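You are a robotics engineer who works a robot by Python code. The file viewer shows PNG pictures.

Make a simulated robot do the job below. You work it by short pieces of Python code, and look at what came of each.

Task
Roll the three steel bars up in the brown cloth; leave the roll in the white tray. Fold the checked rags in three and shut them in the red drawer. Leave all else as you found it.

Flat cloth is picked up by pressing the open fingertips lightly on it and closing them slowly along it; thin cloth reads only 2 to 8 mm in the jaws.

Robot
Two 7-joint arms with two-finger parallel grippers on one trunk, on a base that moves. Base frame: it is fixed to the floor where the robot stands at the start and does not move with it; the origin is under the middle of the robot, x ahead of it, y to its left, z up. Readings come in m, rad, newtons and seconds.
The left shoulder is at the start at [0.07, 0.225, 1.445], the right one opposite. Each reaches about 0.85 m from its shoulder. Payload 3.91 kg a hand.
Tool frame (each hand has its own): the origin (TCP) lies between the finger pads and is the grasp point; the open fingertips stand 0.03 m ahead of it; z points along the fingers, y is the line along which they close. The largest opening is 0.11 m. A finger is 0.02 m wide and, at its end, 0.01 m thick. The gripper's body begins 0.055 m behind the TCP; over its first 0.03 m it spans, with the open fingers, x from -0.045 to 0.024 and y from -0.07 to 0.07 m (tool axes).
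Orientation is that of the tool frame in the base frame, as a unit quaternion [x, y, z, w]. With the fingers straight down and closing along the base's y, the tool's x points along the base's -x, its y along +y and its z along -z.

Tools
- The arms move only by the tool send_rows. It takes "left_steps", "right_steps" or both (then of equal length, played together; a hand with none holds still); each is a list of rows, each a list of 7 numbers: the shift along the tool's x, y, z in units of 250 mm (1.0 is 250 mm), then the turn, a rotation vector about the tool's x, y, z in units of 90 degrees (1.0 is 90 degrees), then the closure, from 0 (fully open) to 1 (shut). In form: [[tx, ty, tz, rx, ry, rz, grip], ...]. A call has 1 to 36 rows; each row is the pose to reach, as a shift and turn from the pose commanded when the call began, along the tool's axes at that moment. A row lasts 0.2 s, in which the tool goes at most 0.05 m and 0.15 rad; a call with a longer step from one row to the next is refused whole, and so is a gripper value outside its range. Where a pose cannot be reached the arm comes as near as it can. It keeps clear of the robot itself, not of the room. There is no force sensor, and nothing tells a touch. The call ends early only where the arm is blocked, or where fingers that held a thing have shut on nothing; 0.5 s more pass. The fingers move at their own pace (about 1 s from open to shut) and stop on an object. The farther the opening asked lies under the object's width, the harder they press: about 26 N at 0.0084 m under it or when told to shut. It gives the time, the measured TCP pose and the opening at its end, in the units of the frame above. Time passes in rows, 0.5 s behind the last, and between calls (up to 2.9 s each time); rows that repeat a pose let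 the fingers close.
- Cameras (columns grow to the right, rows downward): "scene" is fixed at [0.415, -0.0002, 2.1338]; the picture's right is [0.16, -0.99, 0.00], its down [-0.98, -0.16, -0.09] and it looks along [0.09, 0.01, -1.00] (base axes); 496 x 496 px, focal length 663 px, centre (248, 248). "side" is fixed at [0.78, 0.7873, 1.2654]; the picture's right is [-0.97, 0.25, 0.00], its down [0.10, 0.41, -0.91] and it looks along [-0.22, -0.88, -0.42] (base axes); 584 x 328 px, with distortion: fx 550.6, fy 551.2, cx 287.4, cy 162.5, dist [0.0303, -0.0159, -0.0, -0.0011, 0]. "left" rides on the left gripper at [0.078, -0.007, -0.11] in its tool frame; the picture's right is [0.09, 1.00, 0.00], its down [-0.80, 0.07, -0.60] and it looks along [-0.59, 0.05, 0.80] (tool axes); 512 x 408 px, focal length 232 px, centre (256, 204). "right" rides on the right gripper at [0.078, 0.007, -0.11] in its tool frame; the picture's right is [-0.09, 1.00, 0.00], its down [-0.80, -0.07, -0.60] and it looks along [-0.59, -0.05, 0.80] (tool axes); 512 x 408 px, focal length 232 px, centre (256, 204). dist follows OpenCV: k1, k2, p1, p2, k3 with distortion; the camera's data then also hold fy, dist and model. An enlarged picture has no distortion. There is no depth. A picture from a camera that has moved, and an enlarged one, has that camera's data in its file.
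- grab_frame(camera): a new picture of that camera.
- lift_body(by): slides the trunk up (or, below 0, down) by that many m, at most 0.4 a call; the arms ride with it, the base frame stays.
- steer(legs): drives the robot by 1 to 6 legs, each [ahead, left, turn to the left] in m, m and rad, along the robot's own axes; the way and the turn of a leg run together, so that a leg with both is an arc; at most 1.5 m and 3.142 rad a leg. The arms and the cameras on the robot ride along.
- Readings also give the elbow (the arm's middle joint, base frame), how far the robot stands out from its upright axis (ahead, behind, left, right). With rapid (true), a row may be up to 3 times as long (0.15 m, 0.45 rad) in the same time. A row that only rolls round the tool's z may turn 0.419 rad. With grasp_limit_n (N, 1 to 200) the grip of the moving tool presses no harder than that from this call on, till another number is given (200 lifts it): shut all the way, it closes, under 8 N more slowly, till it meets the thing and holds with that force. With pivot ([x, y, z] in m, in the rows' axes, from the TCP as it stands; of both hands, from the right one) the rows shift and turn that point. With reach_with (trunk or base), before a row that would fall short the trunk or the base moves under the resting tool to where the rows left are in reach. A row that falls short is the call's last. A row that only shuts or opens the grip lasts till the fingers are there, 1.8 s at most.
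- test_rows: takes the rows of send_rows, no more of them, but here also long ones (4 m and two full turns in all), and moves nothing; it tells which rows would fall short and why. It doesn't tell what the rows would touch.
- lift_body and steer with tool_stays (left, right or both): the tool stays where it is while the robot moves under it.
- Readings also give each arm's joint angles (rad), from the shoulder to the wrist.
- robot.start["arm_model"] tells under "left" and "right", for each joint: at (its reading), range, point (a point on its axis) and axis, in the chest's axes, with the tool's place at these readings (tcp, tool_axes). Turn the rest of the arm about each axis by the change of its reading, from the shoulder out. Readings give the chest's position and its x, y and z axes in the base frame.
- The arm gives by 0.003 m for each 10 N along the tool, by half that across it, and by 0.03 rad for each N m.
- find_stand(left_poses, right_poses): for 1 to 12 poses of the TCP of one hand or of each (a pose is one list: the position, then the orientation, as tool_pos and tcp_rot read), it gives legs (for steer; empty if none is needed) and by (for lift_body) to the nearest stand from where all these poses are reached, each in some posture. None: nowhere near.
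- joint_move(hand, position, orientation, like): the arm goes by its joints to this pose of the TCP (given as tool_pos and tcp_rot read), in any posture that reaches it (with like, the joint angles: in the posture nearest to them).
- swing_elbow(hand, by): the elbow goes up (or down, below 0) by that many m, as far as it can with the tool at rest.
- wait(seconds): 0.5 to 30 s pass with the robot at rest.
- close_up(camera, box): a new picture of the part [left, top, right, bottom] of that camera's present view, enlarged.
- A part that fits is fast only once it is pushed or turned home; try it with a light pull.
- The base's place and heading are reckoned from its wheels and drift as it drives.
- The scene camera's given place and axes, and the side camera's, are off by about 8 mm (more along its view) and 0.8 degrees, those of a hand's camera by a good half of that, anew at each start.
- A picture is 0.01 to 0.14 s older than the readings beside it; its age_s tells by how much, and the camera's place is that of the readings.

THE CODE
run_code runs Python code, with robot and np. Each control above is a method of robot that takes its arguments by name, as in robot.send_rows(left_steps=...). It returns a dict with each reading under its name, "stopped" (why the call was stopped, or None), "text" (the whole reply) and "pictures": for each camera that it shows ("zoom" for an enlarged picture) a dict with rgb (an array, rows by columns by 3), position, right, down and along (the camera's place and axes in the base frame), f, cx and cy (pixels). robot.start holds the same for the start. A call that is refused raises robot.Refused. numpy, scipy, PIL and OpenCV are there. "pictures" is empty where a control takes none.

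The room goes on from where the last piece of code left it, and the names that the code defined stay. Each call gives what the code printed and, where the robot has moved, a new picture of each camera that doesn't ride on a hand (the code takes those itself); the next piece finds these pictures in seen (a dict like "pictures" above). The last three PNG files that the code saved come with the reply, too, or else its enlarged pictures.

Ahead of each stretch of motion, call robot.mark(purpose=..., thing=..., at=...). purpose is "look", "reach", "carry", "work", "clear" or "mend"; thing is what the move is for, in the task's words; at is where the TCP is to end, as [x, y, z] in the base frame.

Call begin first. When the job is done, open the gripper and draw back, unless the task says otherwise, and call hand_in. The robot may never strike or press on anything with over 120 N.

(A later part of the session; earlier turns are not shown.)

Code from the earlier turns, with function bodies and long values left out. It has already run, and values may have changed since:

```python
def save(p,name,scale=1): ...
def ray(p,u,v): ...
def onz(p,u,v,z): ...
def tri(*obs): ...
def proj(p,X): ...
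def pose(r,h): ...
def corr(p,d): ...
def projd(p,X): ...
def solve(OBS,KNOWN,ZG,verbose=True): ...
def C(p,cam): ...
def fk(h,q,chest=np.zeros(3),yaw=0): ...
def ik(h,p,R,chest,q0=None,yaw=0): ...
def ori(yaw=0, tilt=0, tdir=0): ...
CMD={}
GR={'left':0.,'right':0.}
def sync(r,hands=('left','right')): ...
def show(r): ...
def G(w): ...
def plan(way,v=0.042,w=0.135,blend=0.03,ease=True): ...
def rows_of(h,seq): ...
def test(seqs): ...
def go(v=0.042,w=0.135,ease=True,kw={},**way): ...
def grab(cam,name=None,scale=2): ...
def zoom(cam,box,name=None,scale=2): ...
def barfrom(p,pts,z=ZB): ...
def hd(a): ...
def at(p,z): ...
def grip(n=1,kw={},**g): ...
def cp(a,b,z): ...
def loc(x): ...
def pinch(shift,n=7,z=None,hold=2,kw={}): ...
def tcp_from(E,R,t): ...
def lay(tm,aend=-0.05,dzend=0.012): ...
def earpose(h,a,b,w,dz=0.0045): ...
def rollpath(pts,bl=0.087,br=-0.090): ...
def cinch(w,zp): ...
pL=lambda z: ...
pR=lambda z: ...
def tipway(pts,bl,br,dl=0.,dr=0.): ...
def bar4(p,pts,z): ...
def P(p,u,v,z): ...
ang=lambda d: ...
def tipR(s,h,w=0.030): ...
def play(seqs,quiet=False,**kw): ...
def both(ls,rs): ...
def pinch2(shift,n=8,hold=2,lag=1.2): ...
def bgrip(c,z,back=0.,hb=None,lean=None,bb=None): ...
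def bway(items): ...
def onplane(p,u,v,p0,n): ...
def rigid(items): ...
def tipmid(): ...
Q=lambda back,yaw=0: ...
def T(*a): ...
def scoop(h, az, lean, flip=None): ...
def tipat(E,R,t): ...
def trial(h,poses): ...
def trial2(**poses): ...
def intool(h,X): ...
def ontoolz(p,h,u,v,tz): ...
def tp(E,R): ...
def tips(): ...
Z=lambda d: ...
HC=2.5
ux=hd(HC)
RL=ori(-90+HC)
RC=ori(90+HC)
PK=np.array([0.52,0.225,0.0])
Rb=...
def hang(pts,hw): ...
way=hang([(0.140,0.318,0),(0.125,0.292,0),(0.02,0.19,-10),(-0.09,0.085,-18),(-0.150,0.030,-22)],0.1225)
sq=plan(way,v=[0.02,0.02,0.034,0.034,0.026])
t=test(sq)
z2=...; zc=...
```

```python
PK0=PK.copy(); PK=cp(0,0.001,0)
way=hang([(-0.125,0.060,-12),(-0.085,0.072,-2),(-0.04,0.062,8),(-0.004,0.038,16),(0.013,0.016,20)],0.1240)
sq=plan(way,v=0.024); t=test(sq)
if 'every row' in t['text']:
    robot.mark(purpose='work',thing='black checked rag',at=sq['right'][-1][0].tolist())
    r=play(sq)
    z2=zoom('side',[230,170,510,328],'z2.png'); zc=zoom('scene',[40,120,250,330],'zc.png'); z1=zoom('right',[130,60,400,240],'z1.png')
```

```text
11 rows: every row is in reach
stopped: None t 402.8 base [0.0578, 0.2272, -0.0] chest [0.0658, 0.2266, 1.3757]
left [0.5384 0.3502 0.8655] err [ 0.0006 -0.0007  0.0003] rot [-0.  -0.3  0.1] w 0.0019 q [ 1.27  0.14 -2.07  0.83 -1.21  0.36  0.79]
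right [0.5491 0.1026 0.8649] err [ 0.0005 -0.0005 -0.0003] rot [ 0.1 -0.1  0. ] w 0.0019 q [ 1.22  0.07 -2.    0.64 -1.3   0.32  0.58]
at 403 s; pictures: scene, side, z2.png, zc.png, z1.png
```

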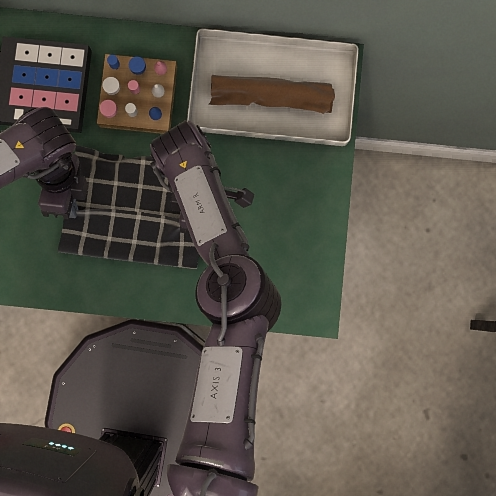

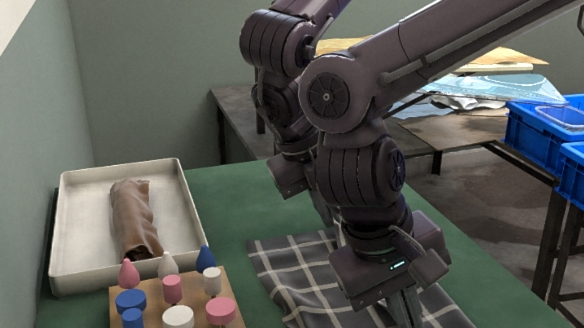

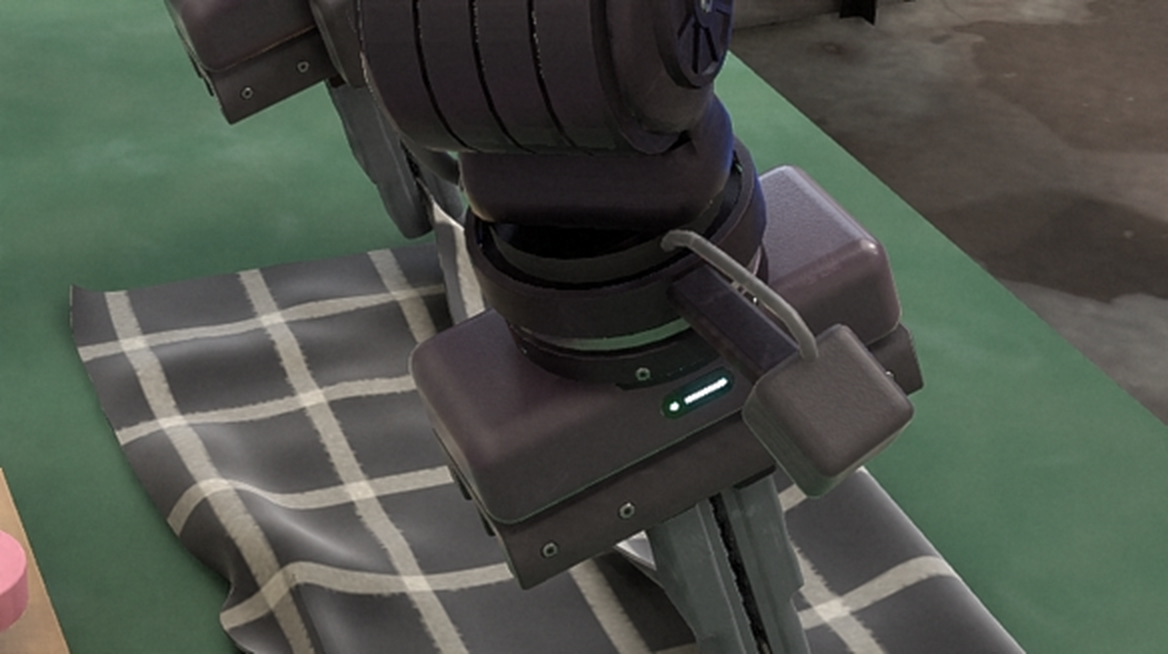

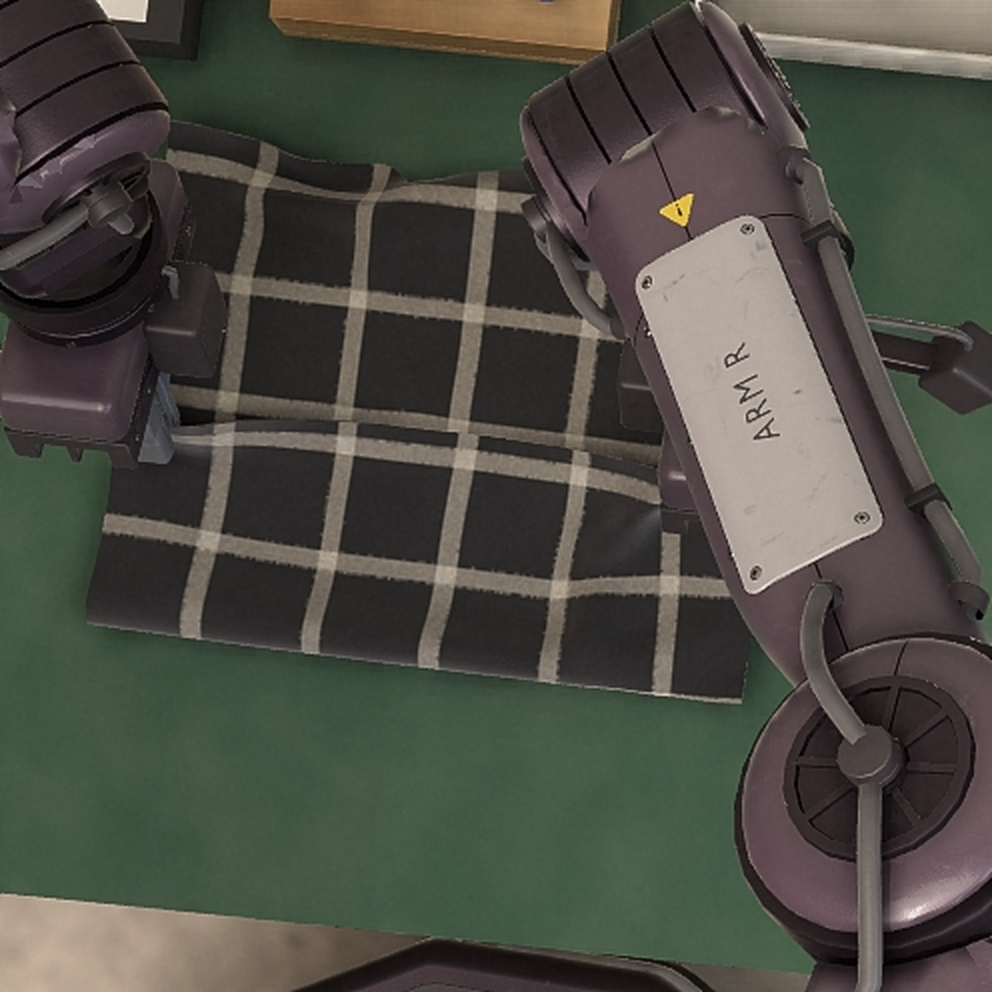

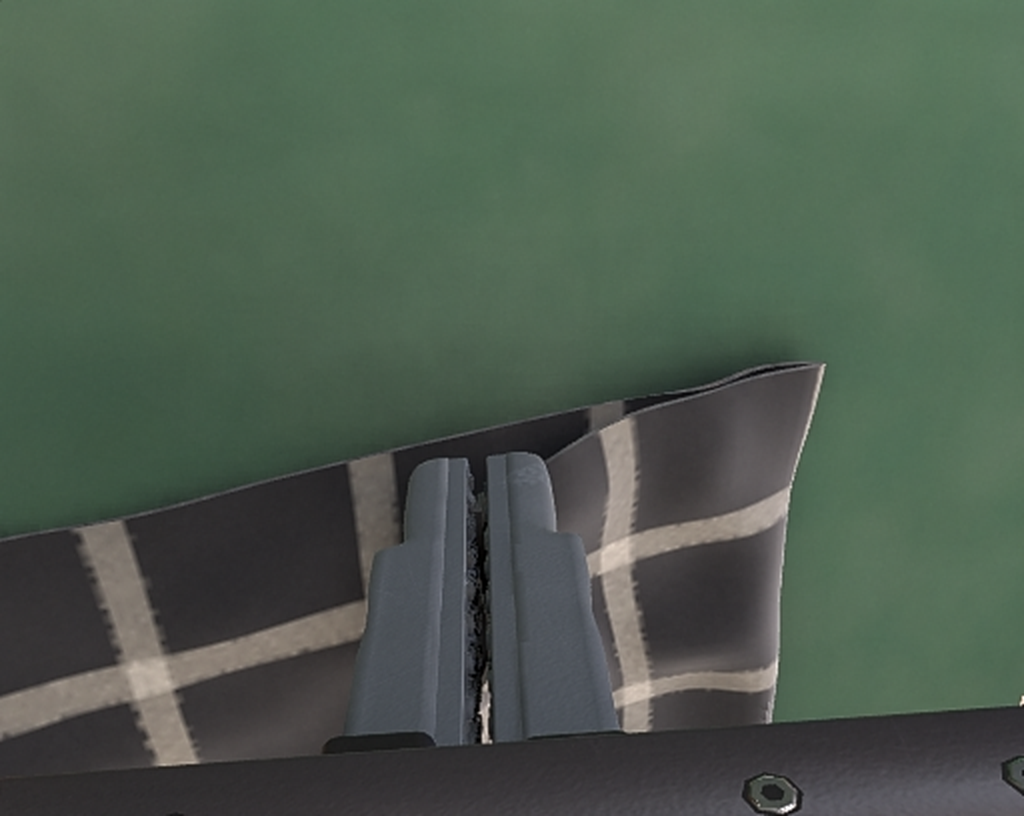

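```python
import inspect
print(CMD,GR)
ps=grab('scene','s.png'); pd=grab('side','d.png')
```

```text
{'left': (array([0.5378, 0.3509, 0.8652]), Rotation.from_matrix(array([[-0.0436,  0.9388, -0.3417],
                            [ 0.999 ,  0.041 , -0.0149],
                            [-0.    , -0.342 , -0.9397]]))), 'right': (array([0.5486, 0.1031, 0.8652]), Rotation.from_matrix(array([[ 0.0436, -0.9388, -0.3417],
                            [-0.999 , -0.041 , -0.0149],
                            [ 0.    ,  0.342 , -0.9397]])))} {'left': 1.0, 'right': 1.0}
at 403 s; pictures: s.png, d.png
```

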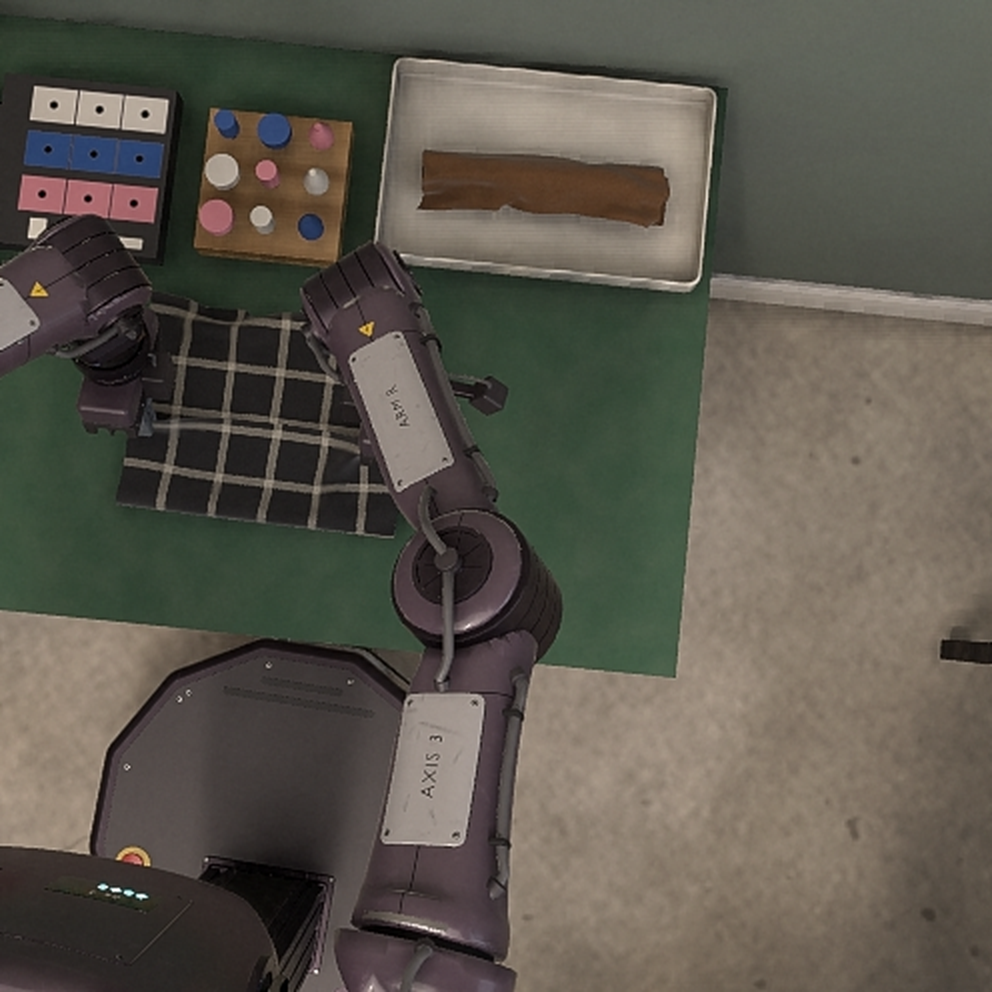

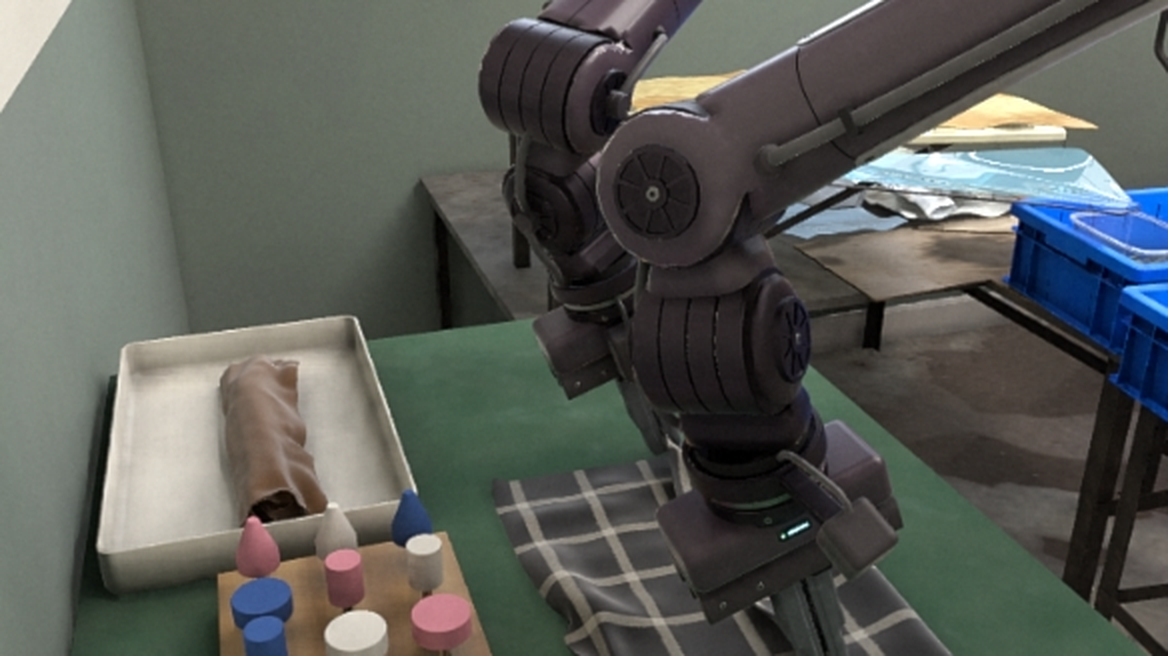

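```python
pl=grab('left','l.png'); pr=grab('right','r.png'); z=zoom('scene',[40,130,220,290],'z.png')
```

```text
at 403 s; pictures: l.png, r.png, z.png
```

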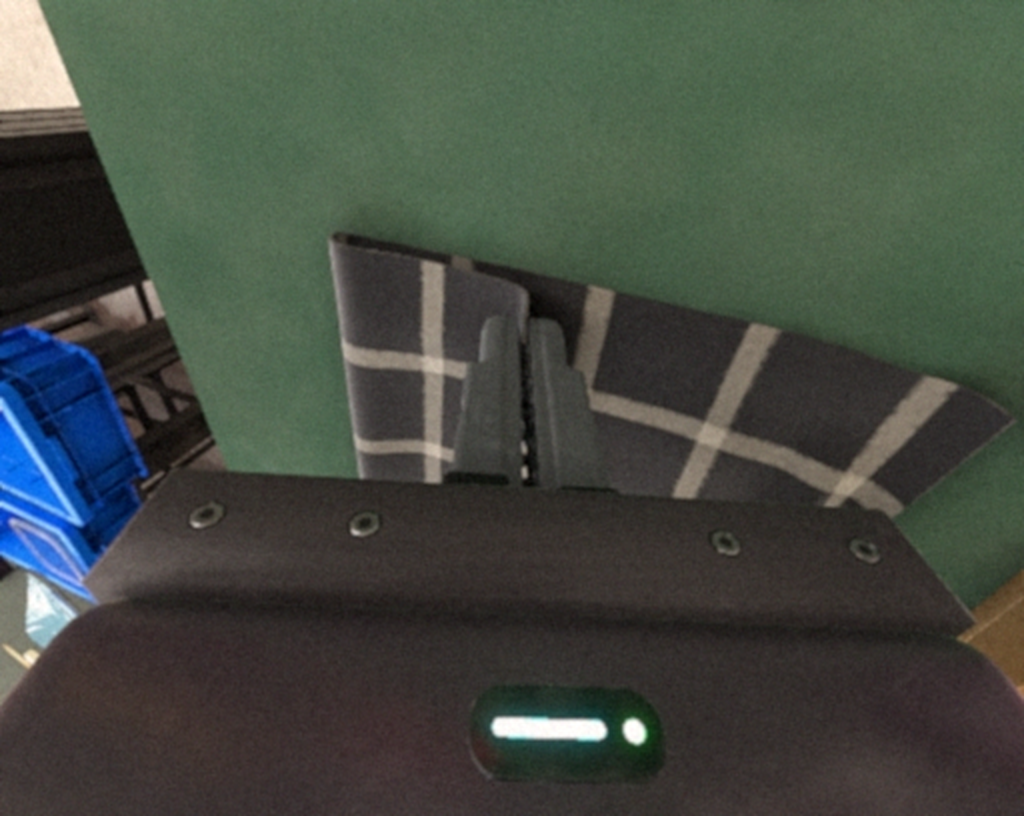

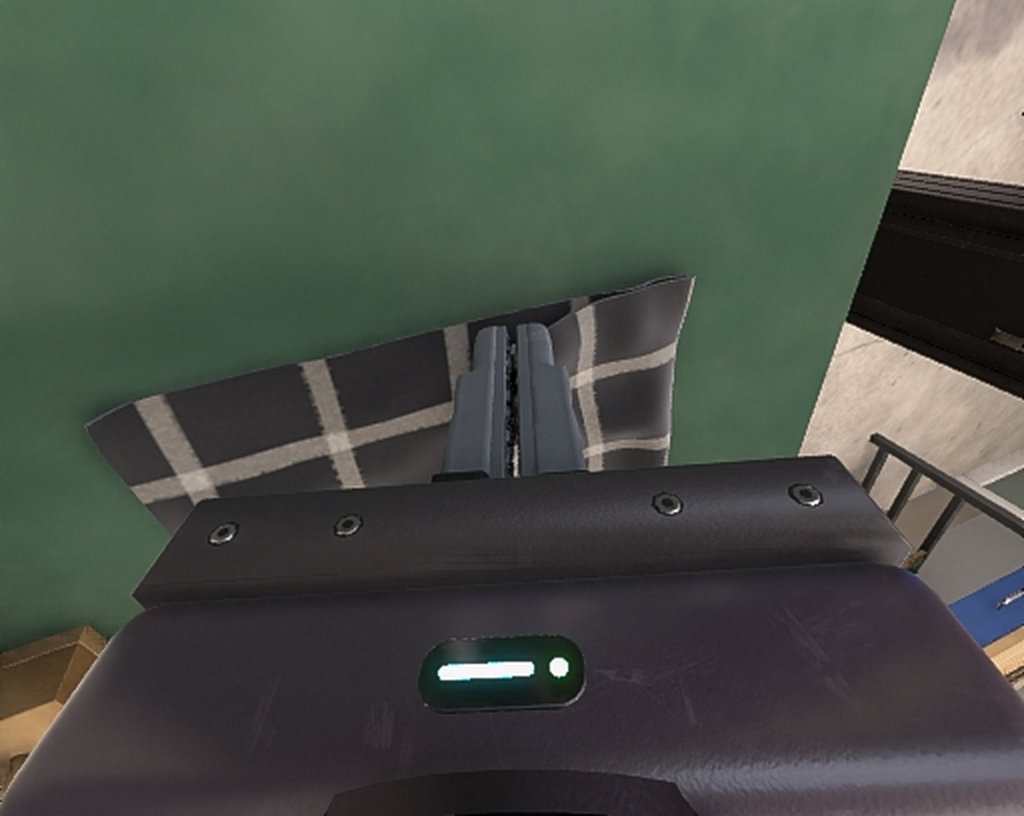

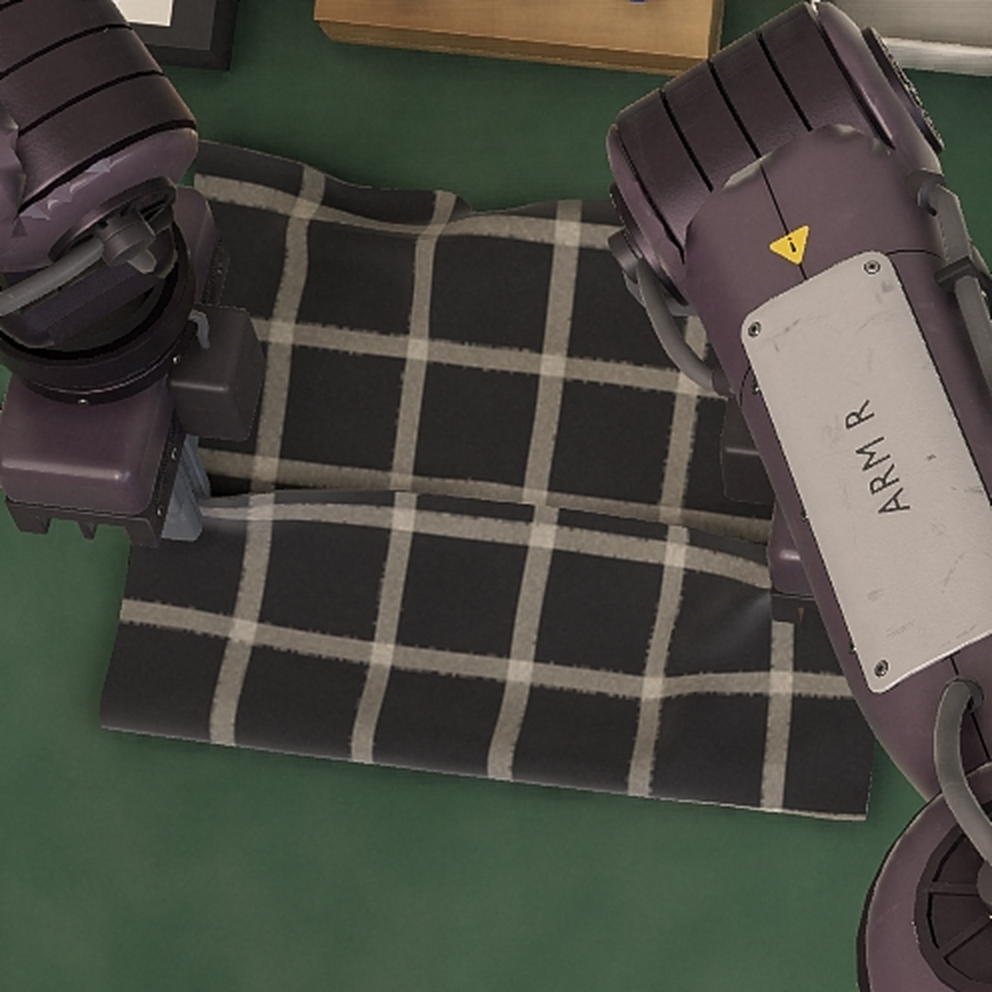

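```python
def hang2(pts,bl,br):
    way={'left':[],'right':[]}
    for a,dz,ti,g in pts:
        al,ar=(a if hasattr(a,'__len__') else (a,a))
        for h,s,aa,b in (('left',1,al,bl),('right',-1,ar,br)):
            R=ori(-90*s+HC,ti,HC); way[h].append((tp(cp(aa,b,0.821+dz),R),R,g))
    return way
g=G(0.030)
w1=hang2([(0.017,0.019,20,g),(0.05,0.022,15,g)],0.124,-0.124)
w2=hang2([((0.127,0.124),0.028,0,g)],0.126,-0.119)
way={h:w1[h]+w2[h] for h in w1}
sq=plan(way,v=[0.002,0.02,0.035]); t=test(sq)
if 'every row' in t['text']:
    robot.mark(purpose='reach',thing='far corners of the black checked rag',at=way['left'][-1][0].tolist())
    r=play(sq)
    pl=grab('left','l.png'); pr=grab('right','r.png'); z=zoom('scene',[40,130,220,290],'z.png')
```

```text
8 rows: every row is in reach
stopped: None t 405.0 base [0.0578, 0.2272, -0.0] chest [0.0661, 0.2272, 1.3757]
left [0.6421 0.3574 0.8792] err [ 0.0008 -0.      0.0002] rot [ 0.1  0.1 -0.1] w 0.0292 q [ 1.31  0.14 -2.06  0.75 -1.02  0.18  0.78]
right [0.6497 0.1125 0.8793] err [ 0.0007 -0.      0.0003] rot [-0.1 -0.1 -0.1] w 0.0287 q [ 1.26  0.06 -1.97  0.61 -1.07  0.14  0.6 ]
at 405 s; pictures: scene, side, l.png, r.png, z.png
```

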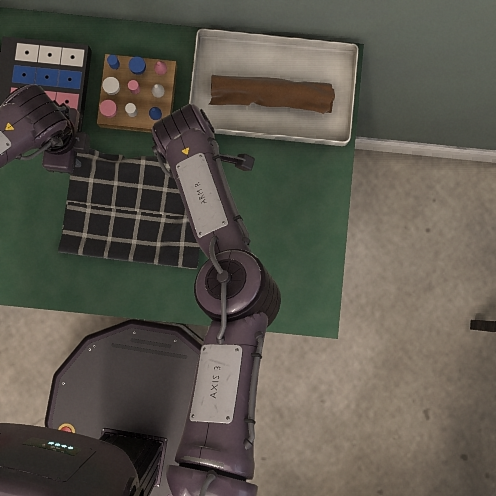

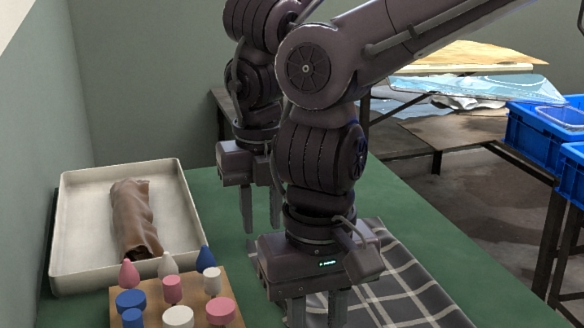

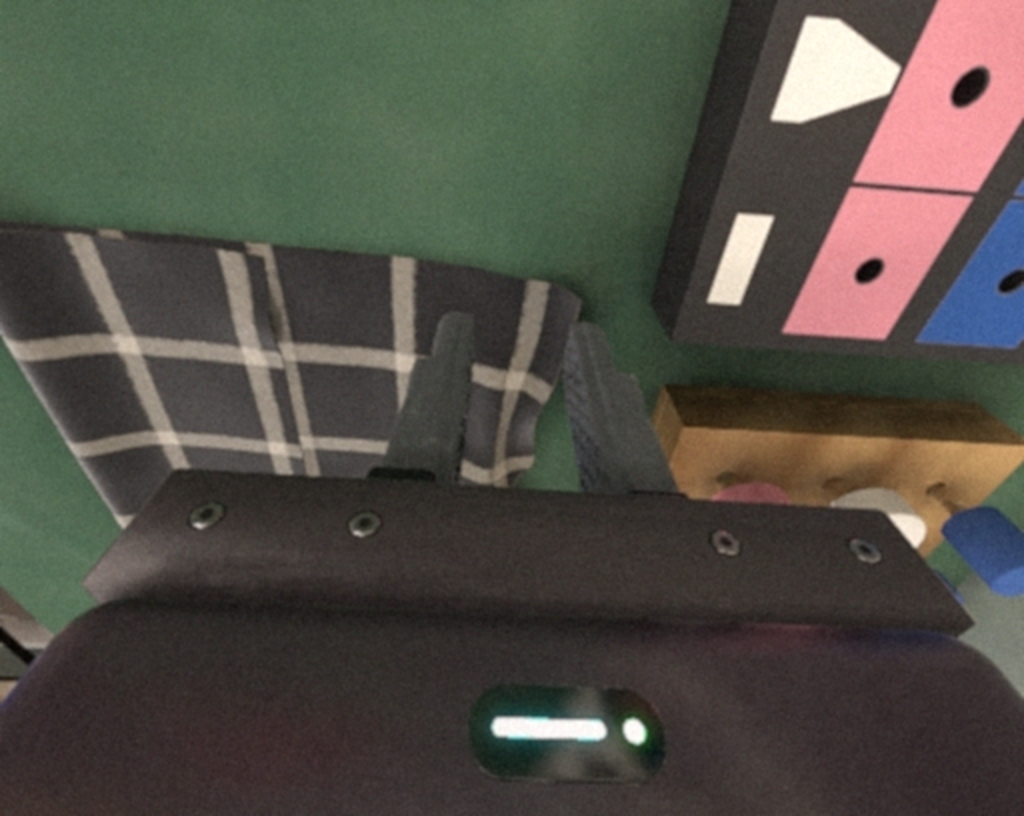

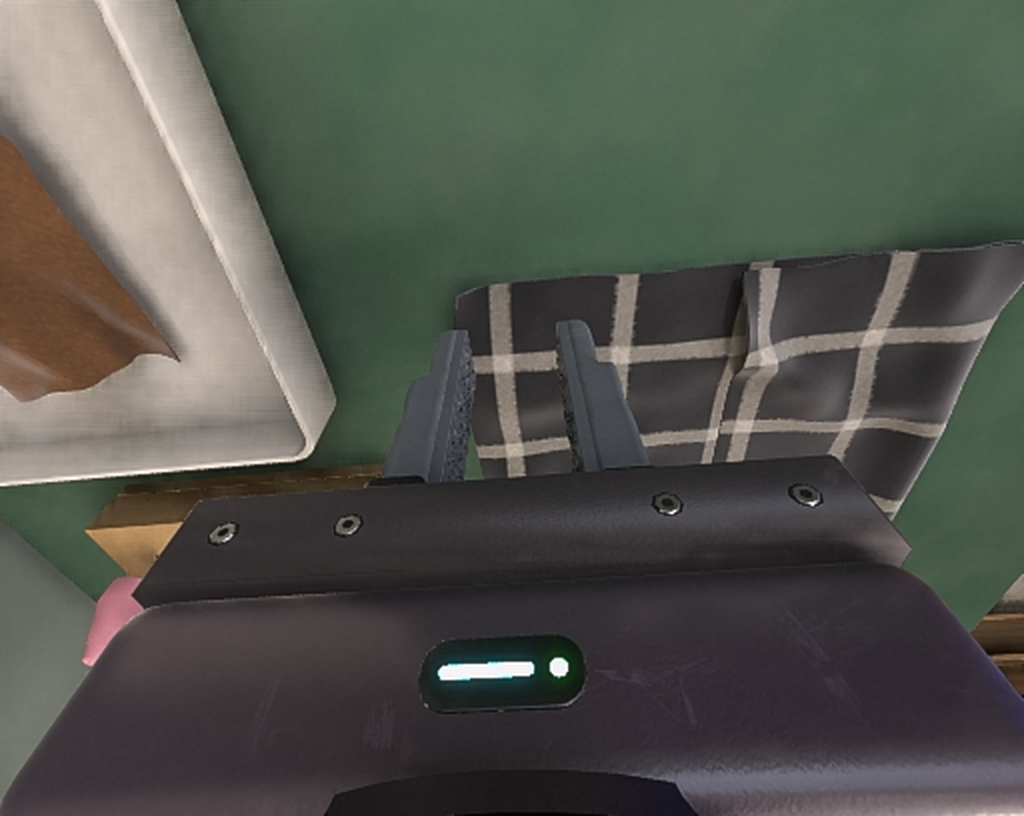

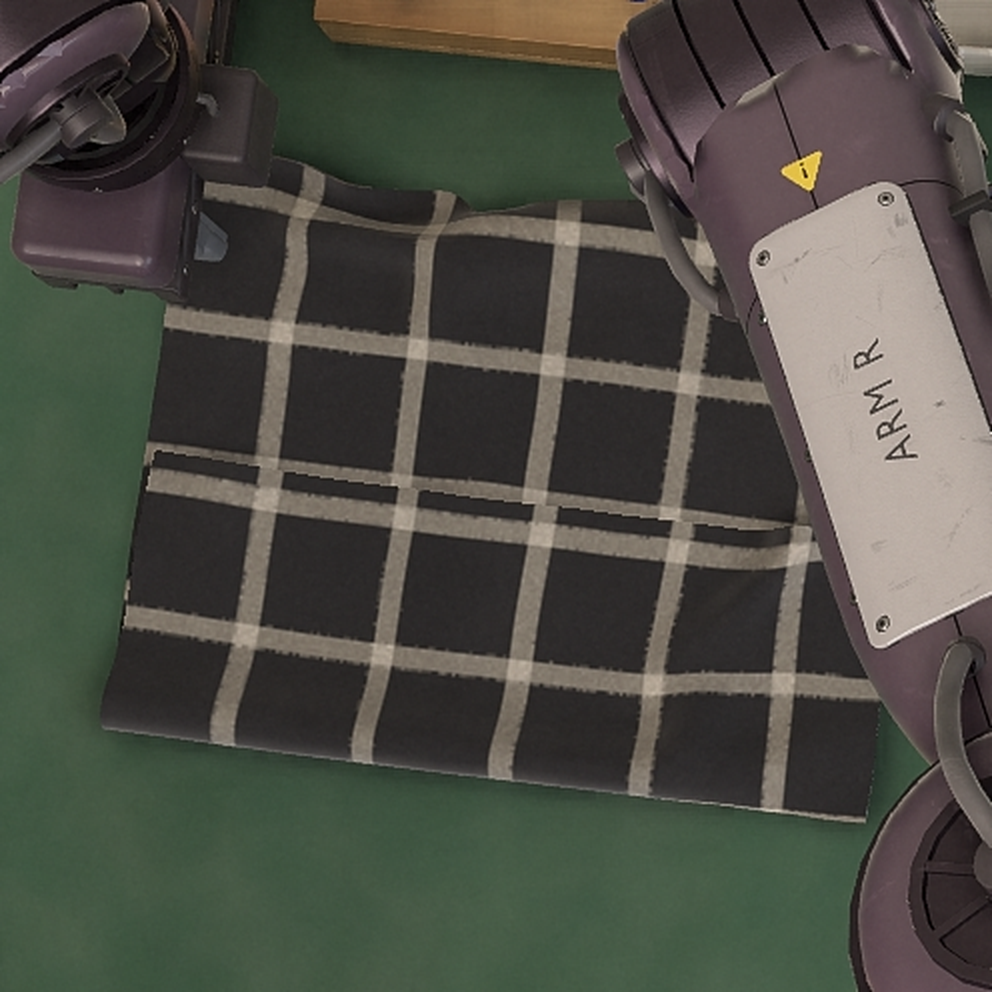

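```python
for n,p,pts in (('L',pl,[(582,297),(545,283),(552,390),(262,250),(0,310)]),('R',pr,[(456,295),(490,284),(468,355),(744,275),(1020,243)])):
    for u,v in pts: print(n,(u,v),loc(P(p,u,v,0.823)).round(4), loc(P(p,u,v,0.83)).round(4))
for u,v in [(102,726),(865,822),(152,452),(808,527),(600,202),(300,163)]: print(loc(P(z,u,v,0.825)).round(4))
z1=zoom('left',[200,110,340,230],'z1.png'); z2=zoom('right',[190,110,330,230],'z2.png'); z3=zoom('side',[200,220,420,328],'z3.png')
```

```text
L (582, 297) [0.1497 0.1329 0.823 ] [0.1483 0.1358 0.83  ]
L (545, 283) [0.1356 0.137  0.823 ] [0.1349 0.1397 0.83  ]
L (552, 390) [0.1445 0.0913 0.823 ] [0.1434 0.0961 0.83  ]
L (262, 250) [0.0376 0.14   0.823 ] [0.0411 0.1425 0.83  ]
L (0, 310) [-0.0647  0.1086  0.823 ] [-0.0567  0.1125  0.83  ]
R (456, 295) [ 0.1452 -0.1303  0.823 ] [ 0.1441 -0.1332  0.83  ]
R (490, 284) [ 0.1319 -0.1334  0.823 ] [ 0.1313 -0.1361  0.83  ]
R (468, 355) [ 0.1446 -0.1041  0.823 ] [ 0.1435 -0.1081  0.83  ]
R (744, 275) [ 0.0382 -0.1281  0.823 ] [ 0.0415 -0.131   0.83  ]
R (1020, 243) [-0.0569 -0.1308  0.823 ] [-0.0496 -0.1336  0.83  ]
[-0.0671  0.1395  0.825 ]
[-0.0687 -0.1329  0.825 ]
[0.0319 0.1356 0.825 ]
[ 0.0333 -0.0996  0.825 ]
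[ 0.1408 -0.0108  0.825 ]
[0.1418 0.0976 0.825 ]
at 405 s; pictures: z1.png, z2.png, z3.png
```

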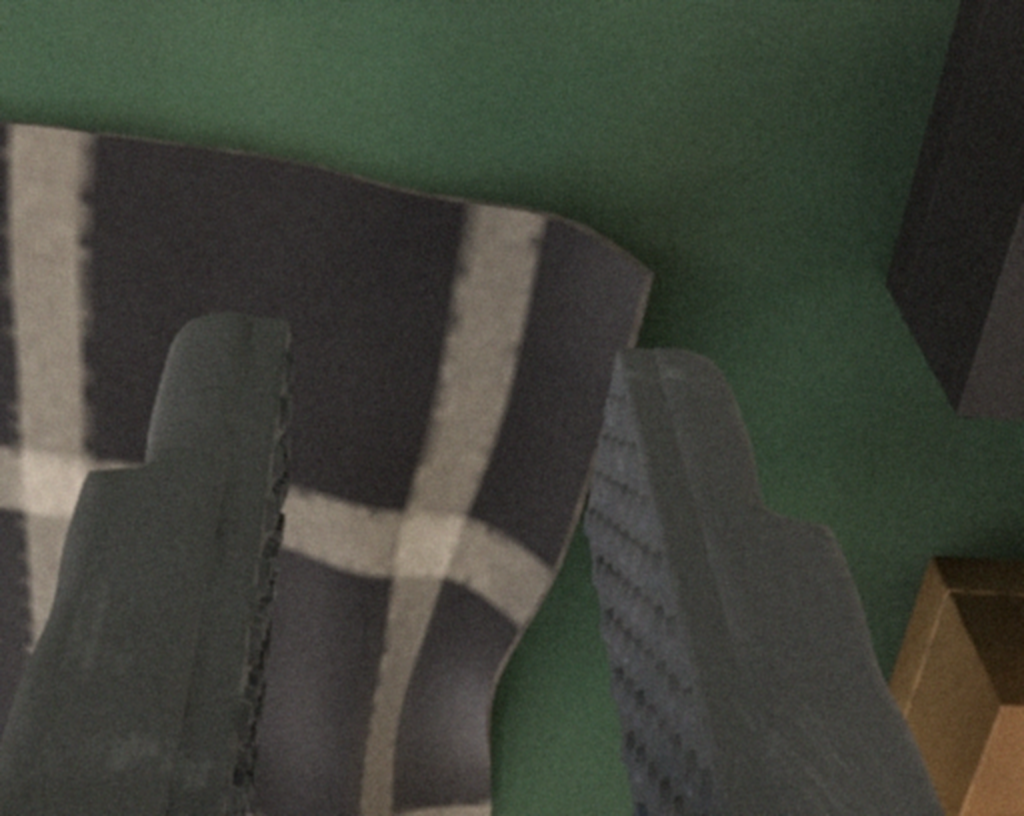

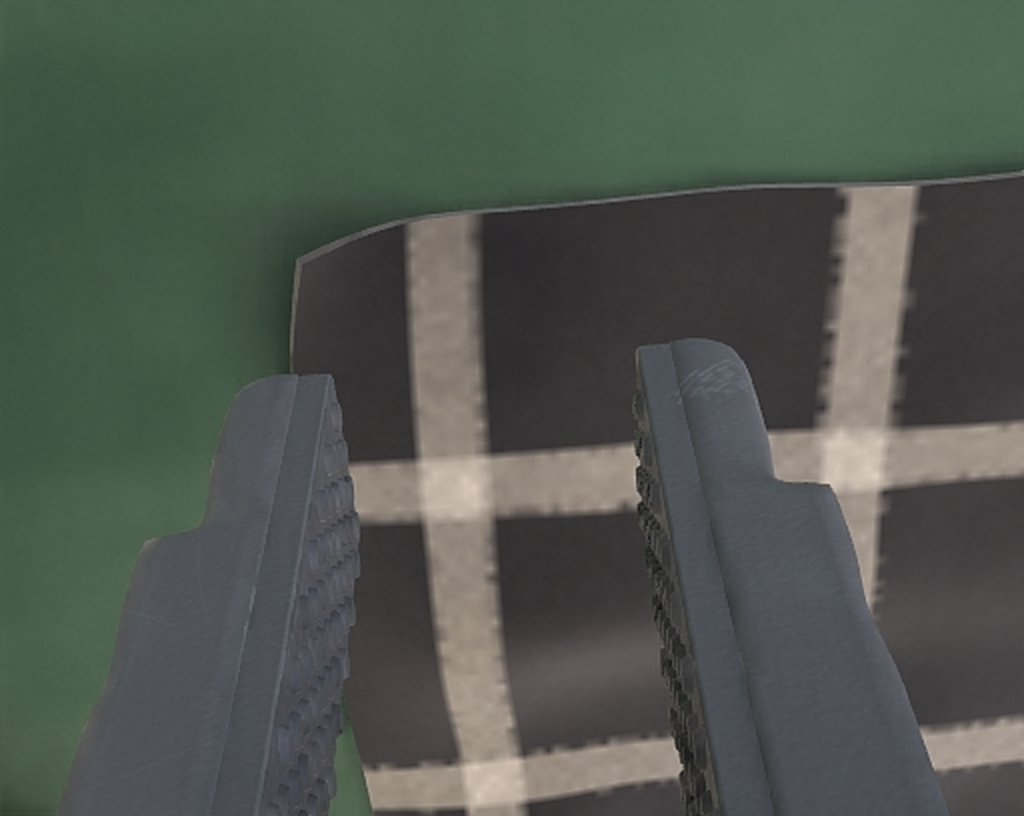

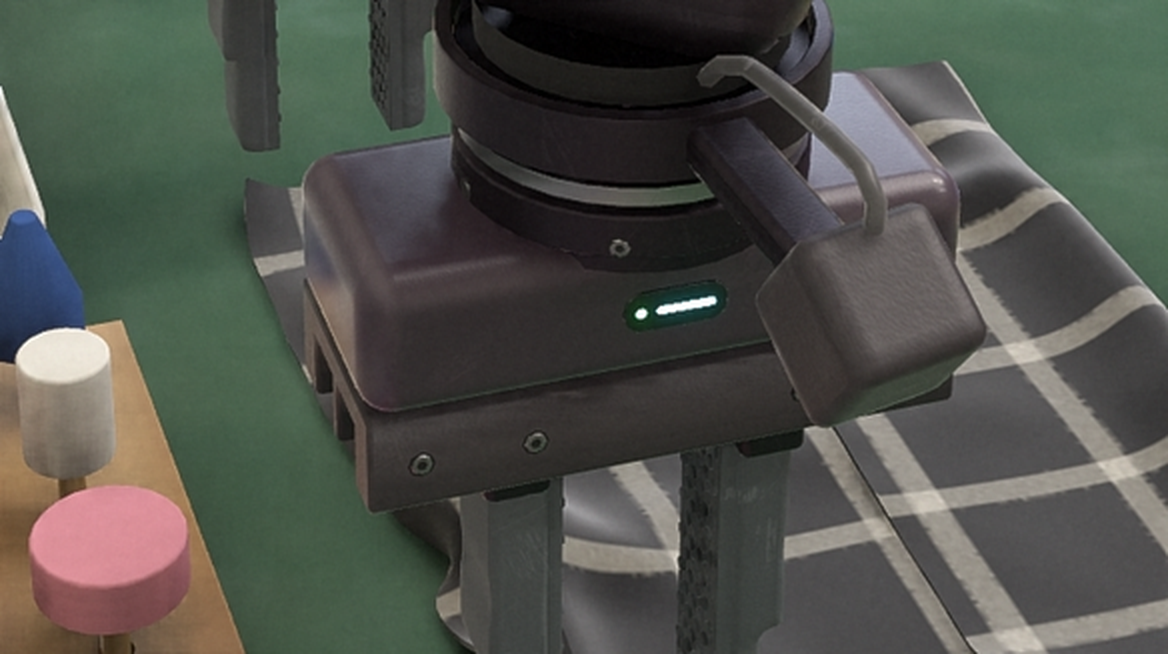

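```python
zs=zoom('scene',[60,20,200,160],'zs.png')
print('pink',T((ps,216,215),(z3,110,540)),'white',T((ps,261,217),(z3,63,348)))
print('box corner',T((ps,163,262),(pl,670,345)))
print('blue cone',T((ps,312,224),(z3,20,213)))
print('tray corner', P(pr,305,450,0.85),P(pr,305,450,0.86))
```

```text
pink (array([0.7318, 0.3056, 0.8769]), [0.0002, 0.0002]) white (array([0.7338, 0.2597, 0.8919]), [0.0006, 0.0006])
box corner (array([0.6902, 0.3586, 0.8404]), [0.0037, 0.0037])
blue cone (array([0.7358, 0.2105, 0.8948]), [0.002, 0.002])
tray corner [0.7351 0.1531 0.85  ] [0.7288 0.1445 0.86  ]
at 405 s; pictures: zs.png
```

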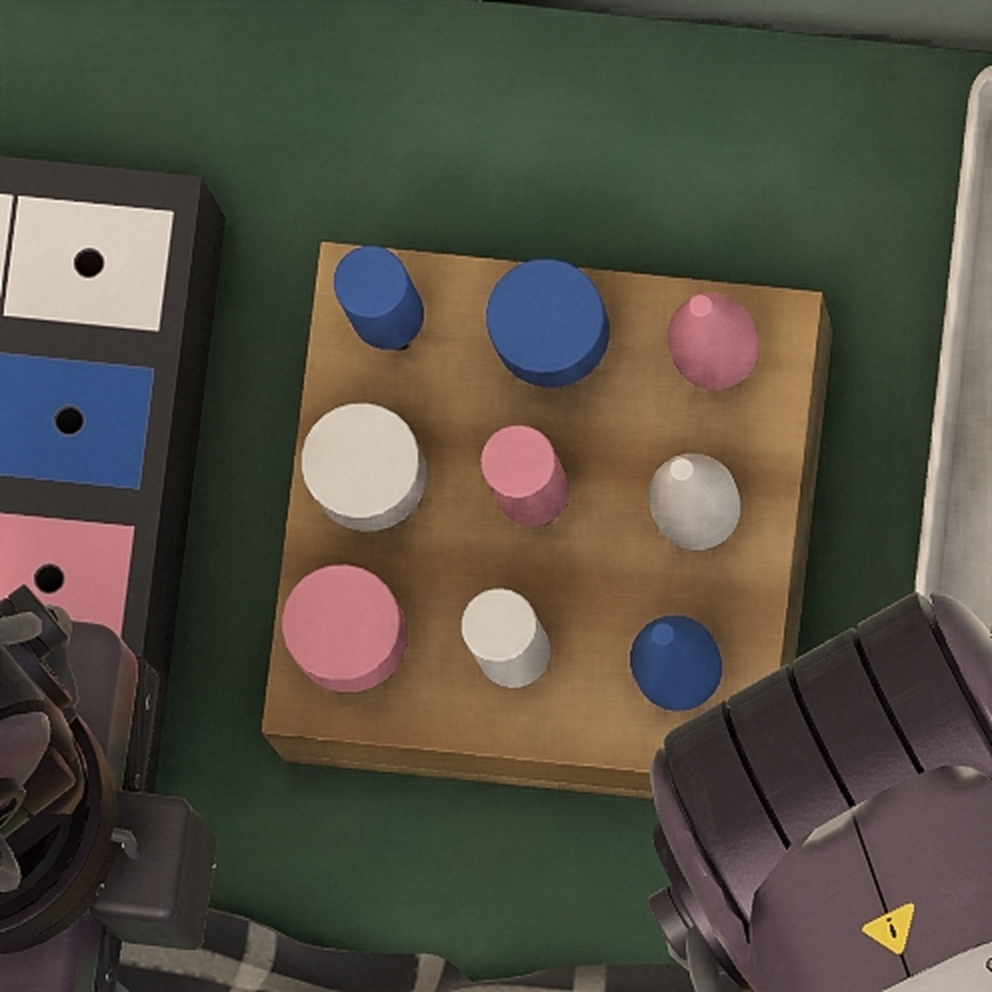

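```python
print(P(pl,652,300,0.82),P(pl,735,0,0.82))
g=G(0.028); aL=0.148-0.0215+0.0135-0.0006; aR=0.144-0.0215+0.0135-0.0006
robot.mark(purpose='reach',thing='far corners of the black checked rag',at=cp(aL,0.126,0.8495).tolist())
r=play(both([(cp(aL,0.126,z),RL,g) for z in (0.872,0.862,0.854,0.8495)],[(cp(aR,-0.121,z),RC,g) for z in (0.872,0.862,0.854,0.8493)]))
r=pinch2({'left':-ux*0.013,'right':-ux*0.013},n=7,hold=2)
z1=zoom('left',[200,110,340,230],'z1.png'); z2=zoom('right',[190,110,330,230],'z2.png'); z3=zoom('side',[200,220,420,328],'z3.png')
```

```text
[0.6903 0.3664 0.82  ] [0.686  0.4506 0.82  ]
stopped: None t 406.3 base [0.0578, 0.2272, 0.002] chest [0.0642, 0.2274, 1.376]
left [0.6564 0.3574 0.8515] err [ 0.0027 -0.0006  0.002 ] rot [ 0.1  0.1 -0.1] w 0.0296 q [ 1.21 -0.05 -2.22  0.38 -0.96  0.38  0.73]
right [0.6627 0.1123 0.8516] err [0.0022 0.0013 0.0023] rot [-0.  -0.   0.1] w 0.0287 q [ 1.15 -0.18 -2.41  0.2  -0.9   0.57  0.72]
stopped: None t 408.5 base [0.058, 0.2272, -0.0] chest [0.0662, 0.227, 1.3756]
left [0.6451 0.3567 0.8516] err [ 0.0044 -0.0007  0.0021] rot [ 0.  -0.2 -0.2] w 0.0027 q [ 1.25  0.06 -2.13  0.6  -0.96  0.24  0.76]
right [0.6521 0.1113 0.8515] err [0.0046 0.0008 0.0022] rot [ 0.2 -0.5 -0.2] w 0.0019 q [ 1.23 -0.03 -2.2   0.49 -0.94  0.32  0.7 ]
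at 409 s; pictures: scene, side, z1.png, z2.png, z3.png
```

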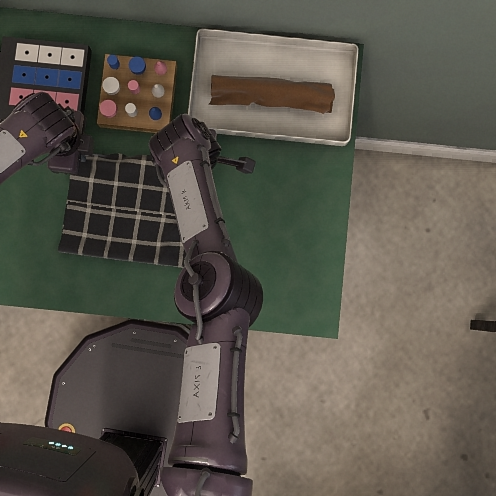

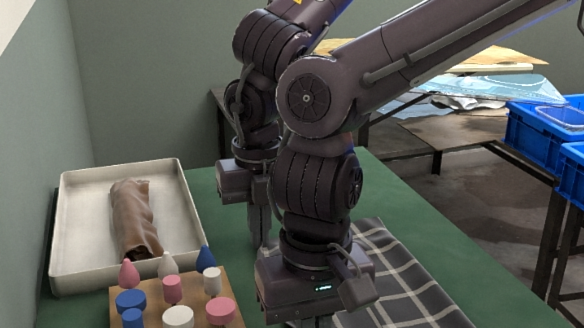

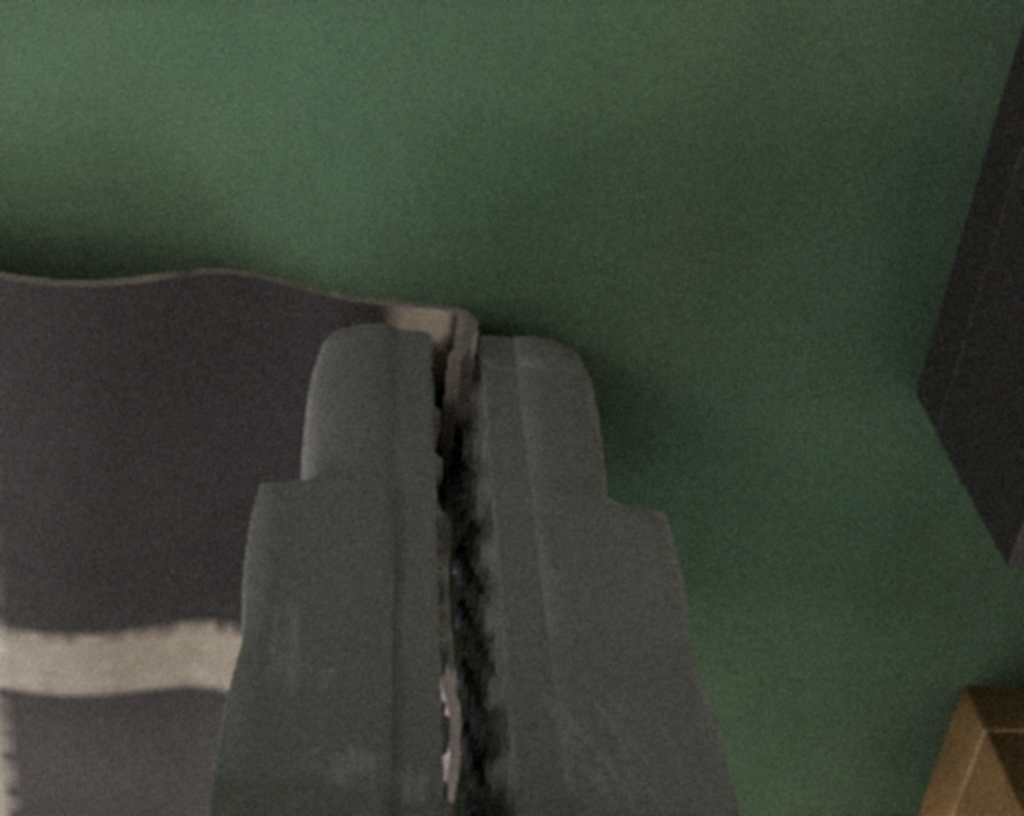

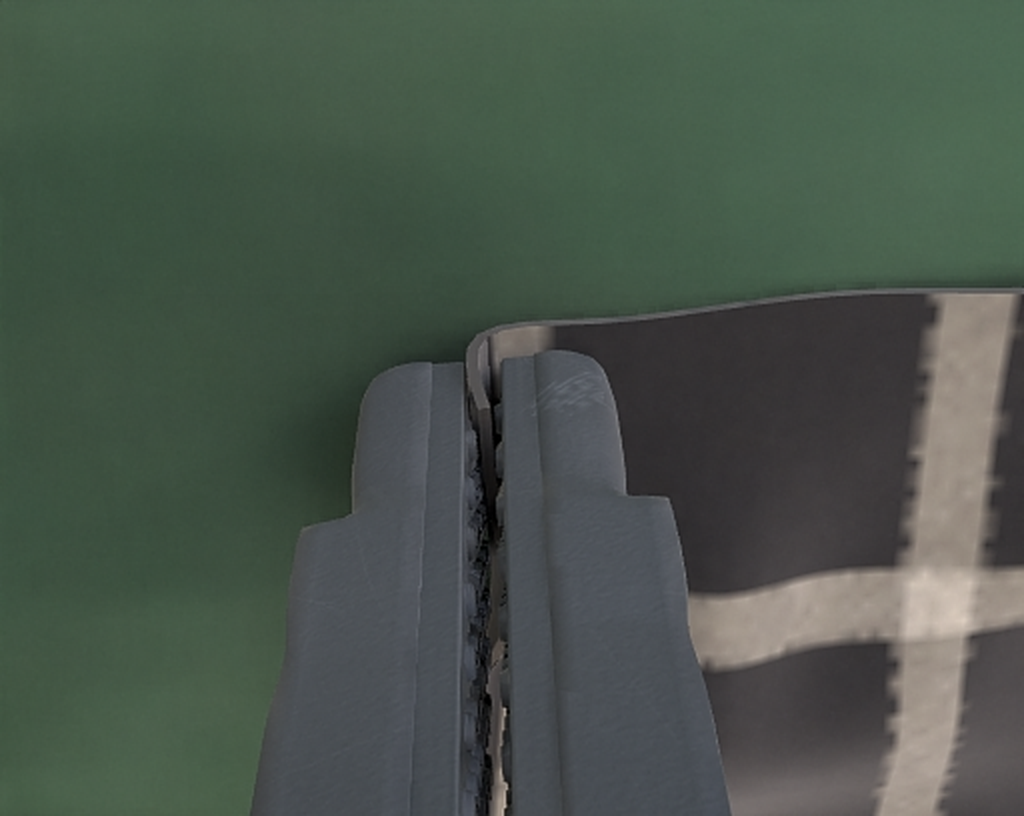

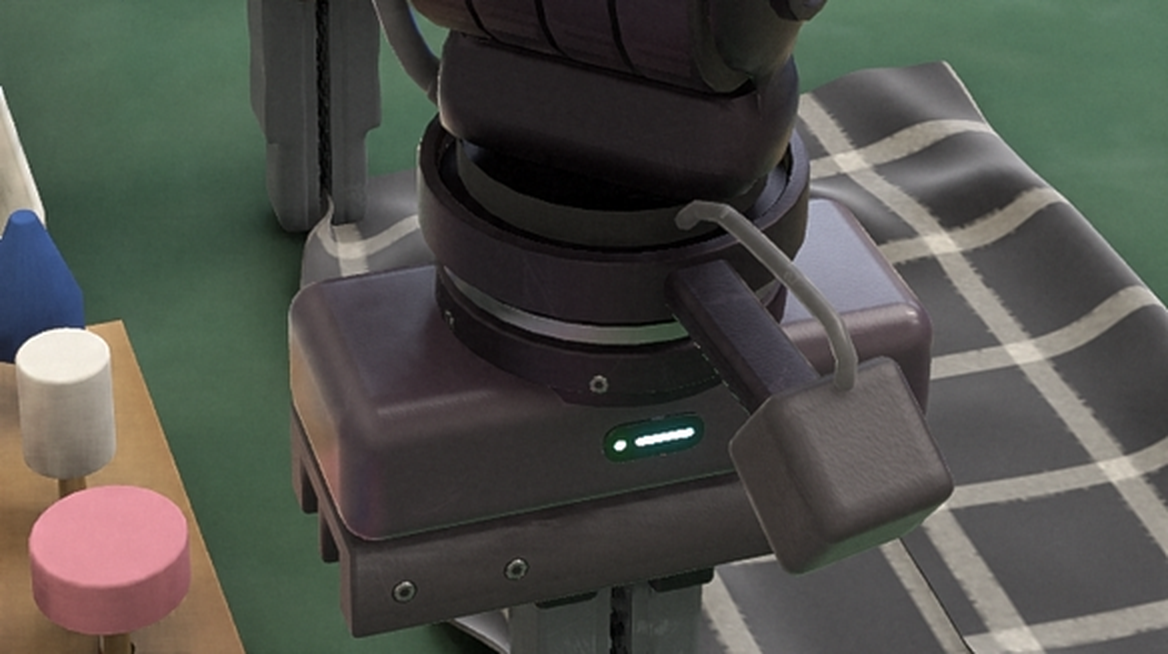

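```python
way=hang2([((0.125,0.121),0.02,-3,None),(0.095,0.062,-12,None),(0.04,0.082,-22,None),(-0.015,0.058,-32,None),((-0.048,-0.045),0.024,-40,None)],0.126,-0.121)
sq=plan(way,v=[0.012,0.025,0.025,0.025,0.018]); t=test(sq)
if 'every row' in t['text']:
    robot.mark(purpose='work',thing='fold the black checked rag in three',at=way['left'][-1][0].tolist())
    r=play(sq)
    pl=grab('left','l.png'); pr=grab('right','r.png'); z=zoom('scene',[40,130,220,290],'z.png')
```

```text
14 rows: every row is in reach
stopped: None t 412.5 base [0.0578, 0.2272, -0.0] chest [0.0639, 0.2267, 1.3754]
left [0.4478 0.3488 0.868 ] err [ 0.0006 -0.0001  0.    ] rot [ 0.3  0.3 -0.1] w 0.0019 q [ 1.31  0.42 -2.45  1.88 -0.32 -1.16  1.11]
right [0.4622 0.1025 0.8679] err [ 0.0012  0.0002 -0.0001] rot [ 0.1 -0.1 -0.2] w 0.0019 q [ 1.23  0.57 -2.4   1.87  0.06 -1.09  0.59]
at 412 s; pictures: scene, side, l.png, r.png, z.png
```

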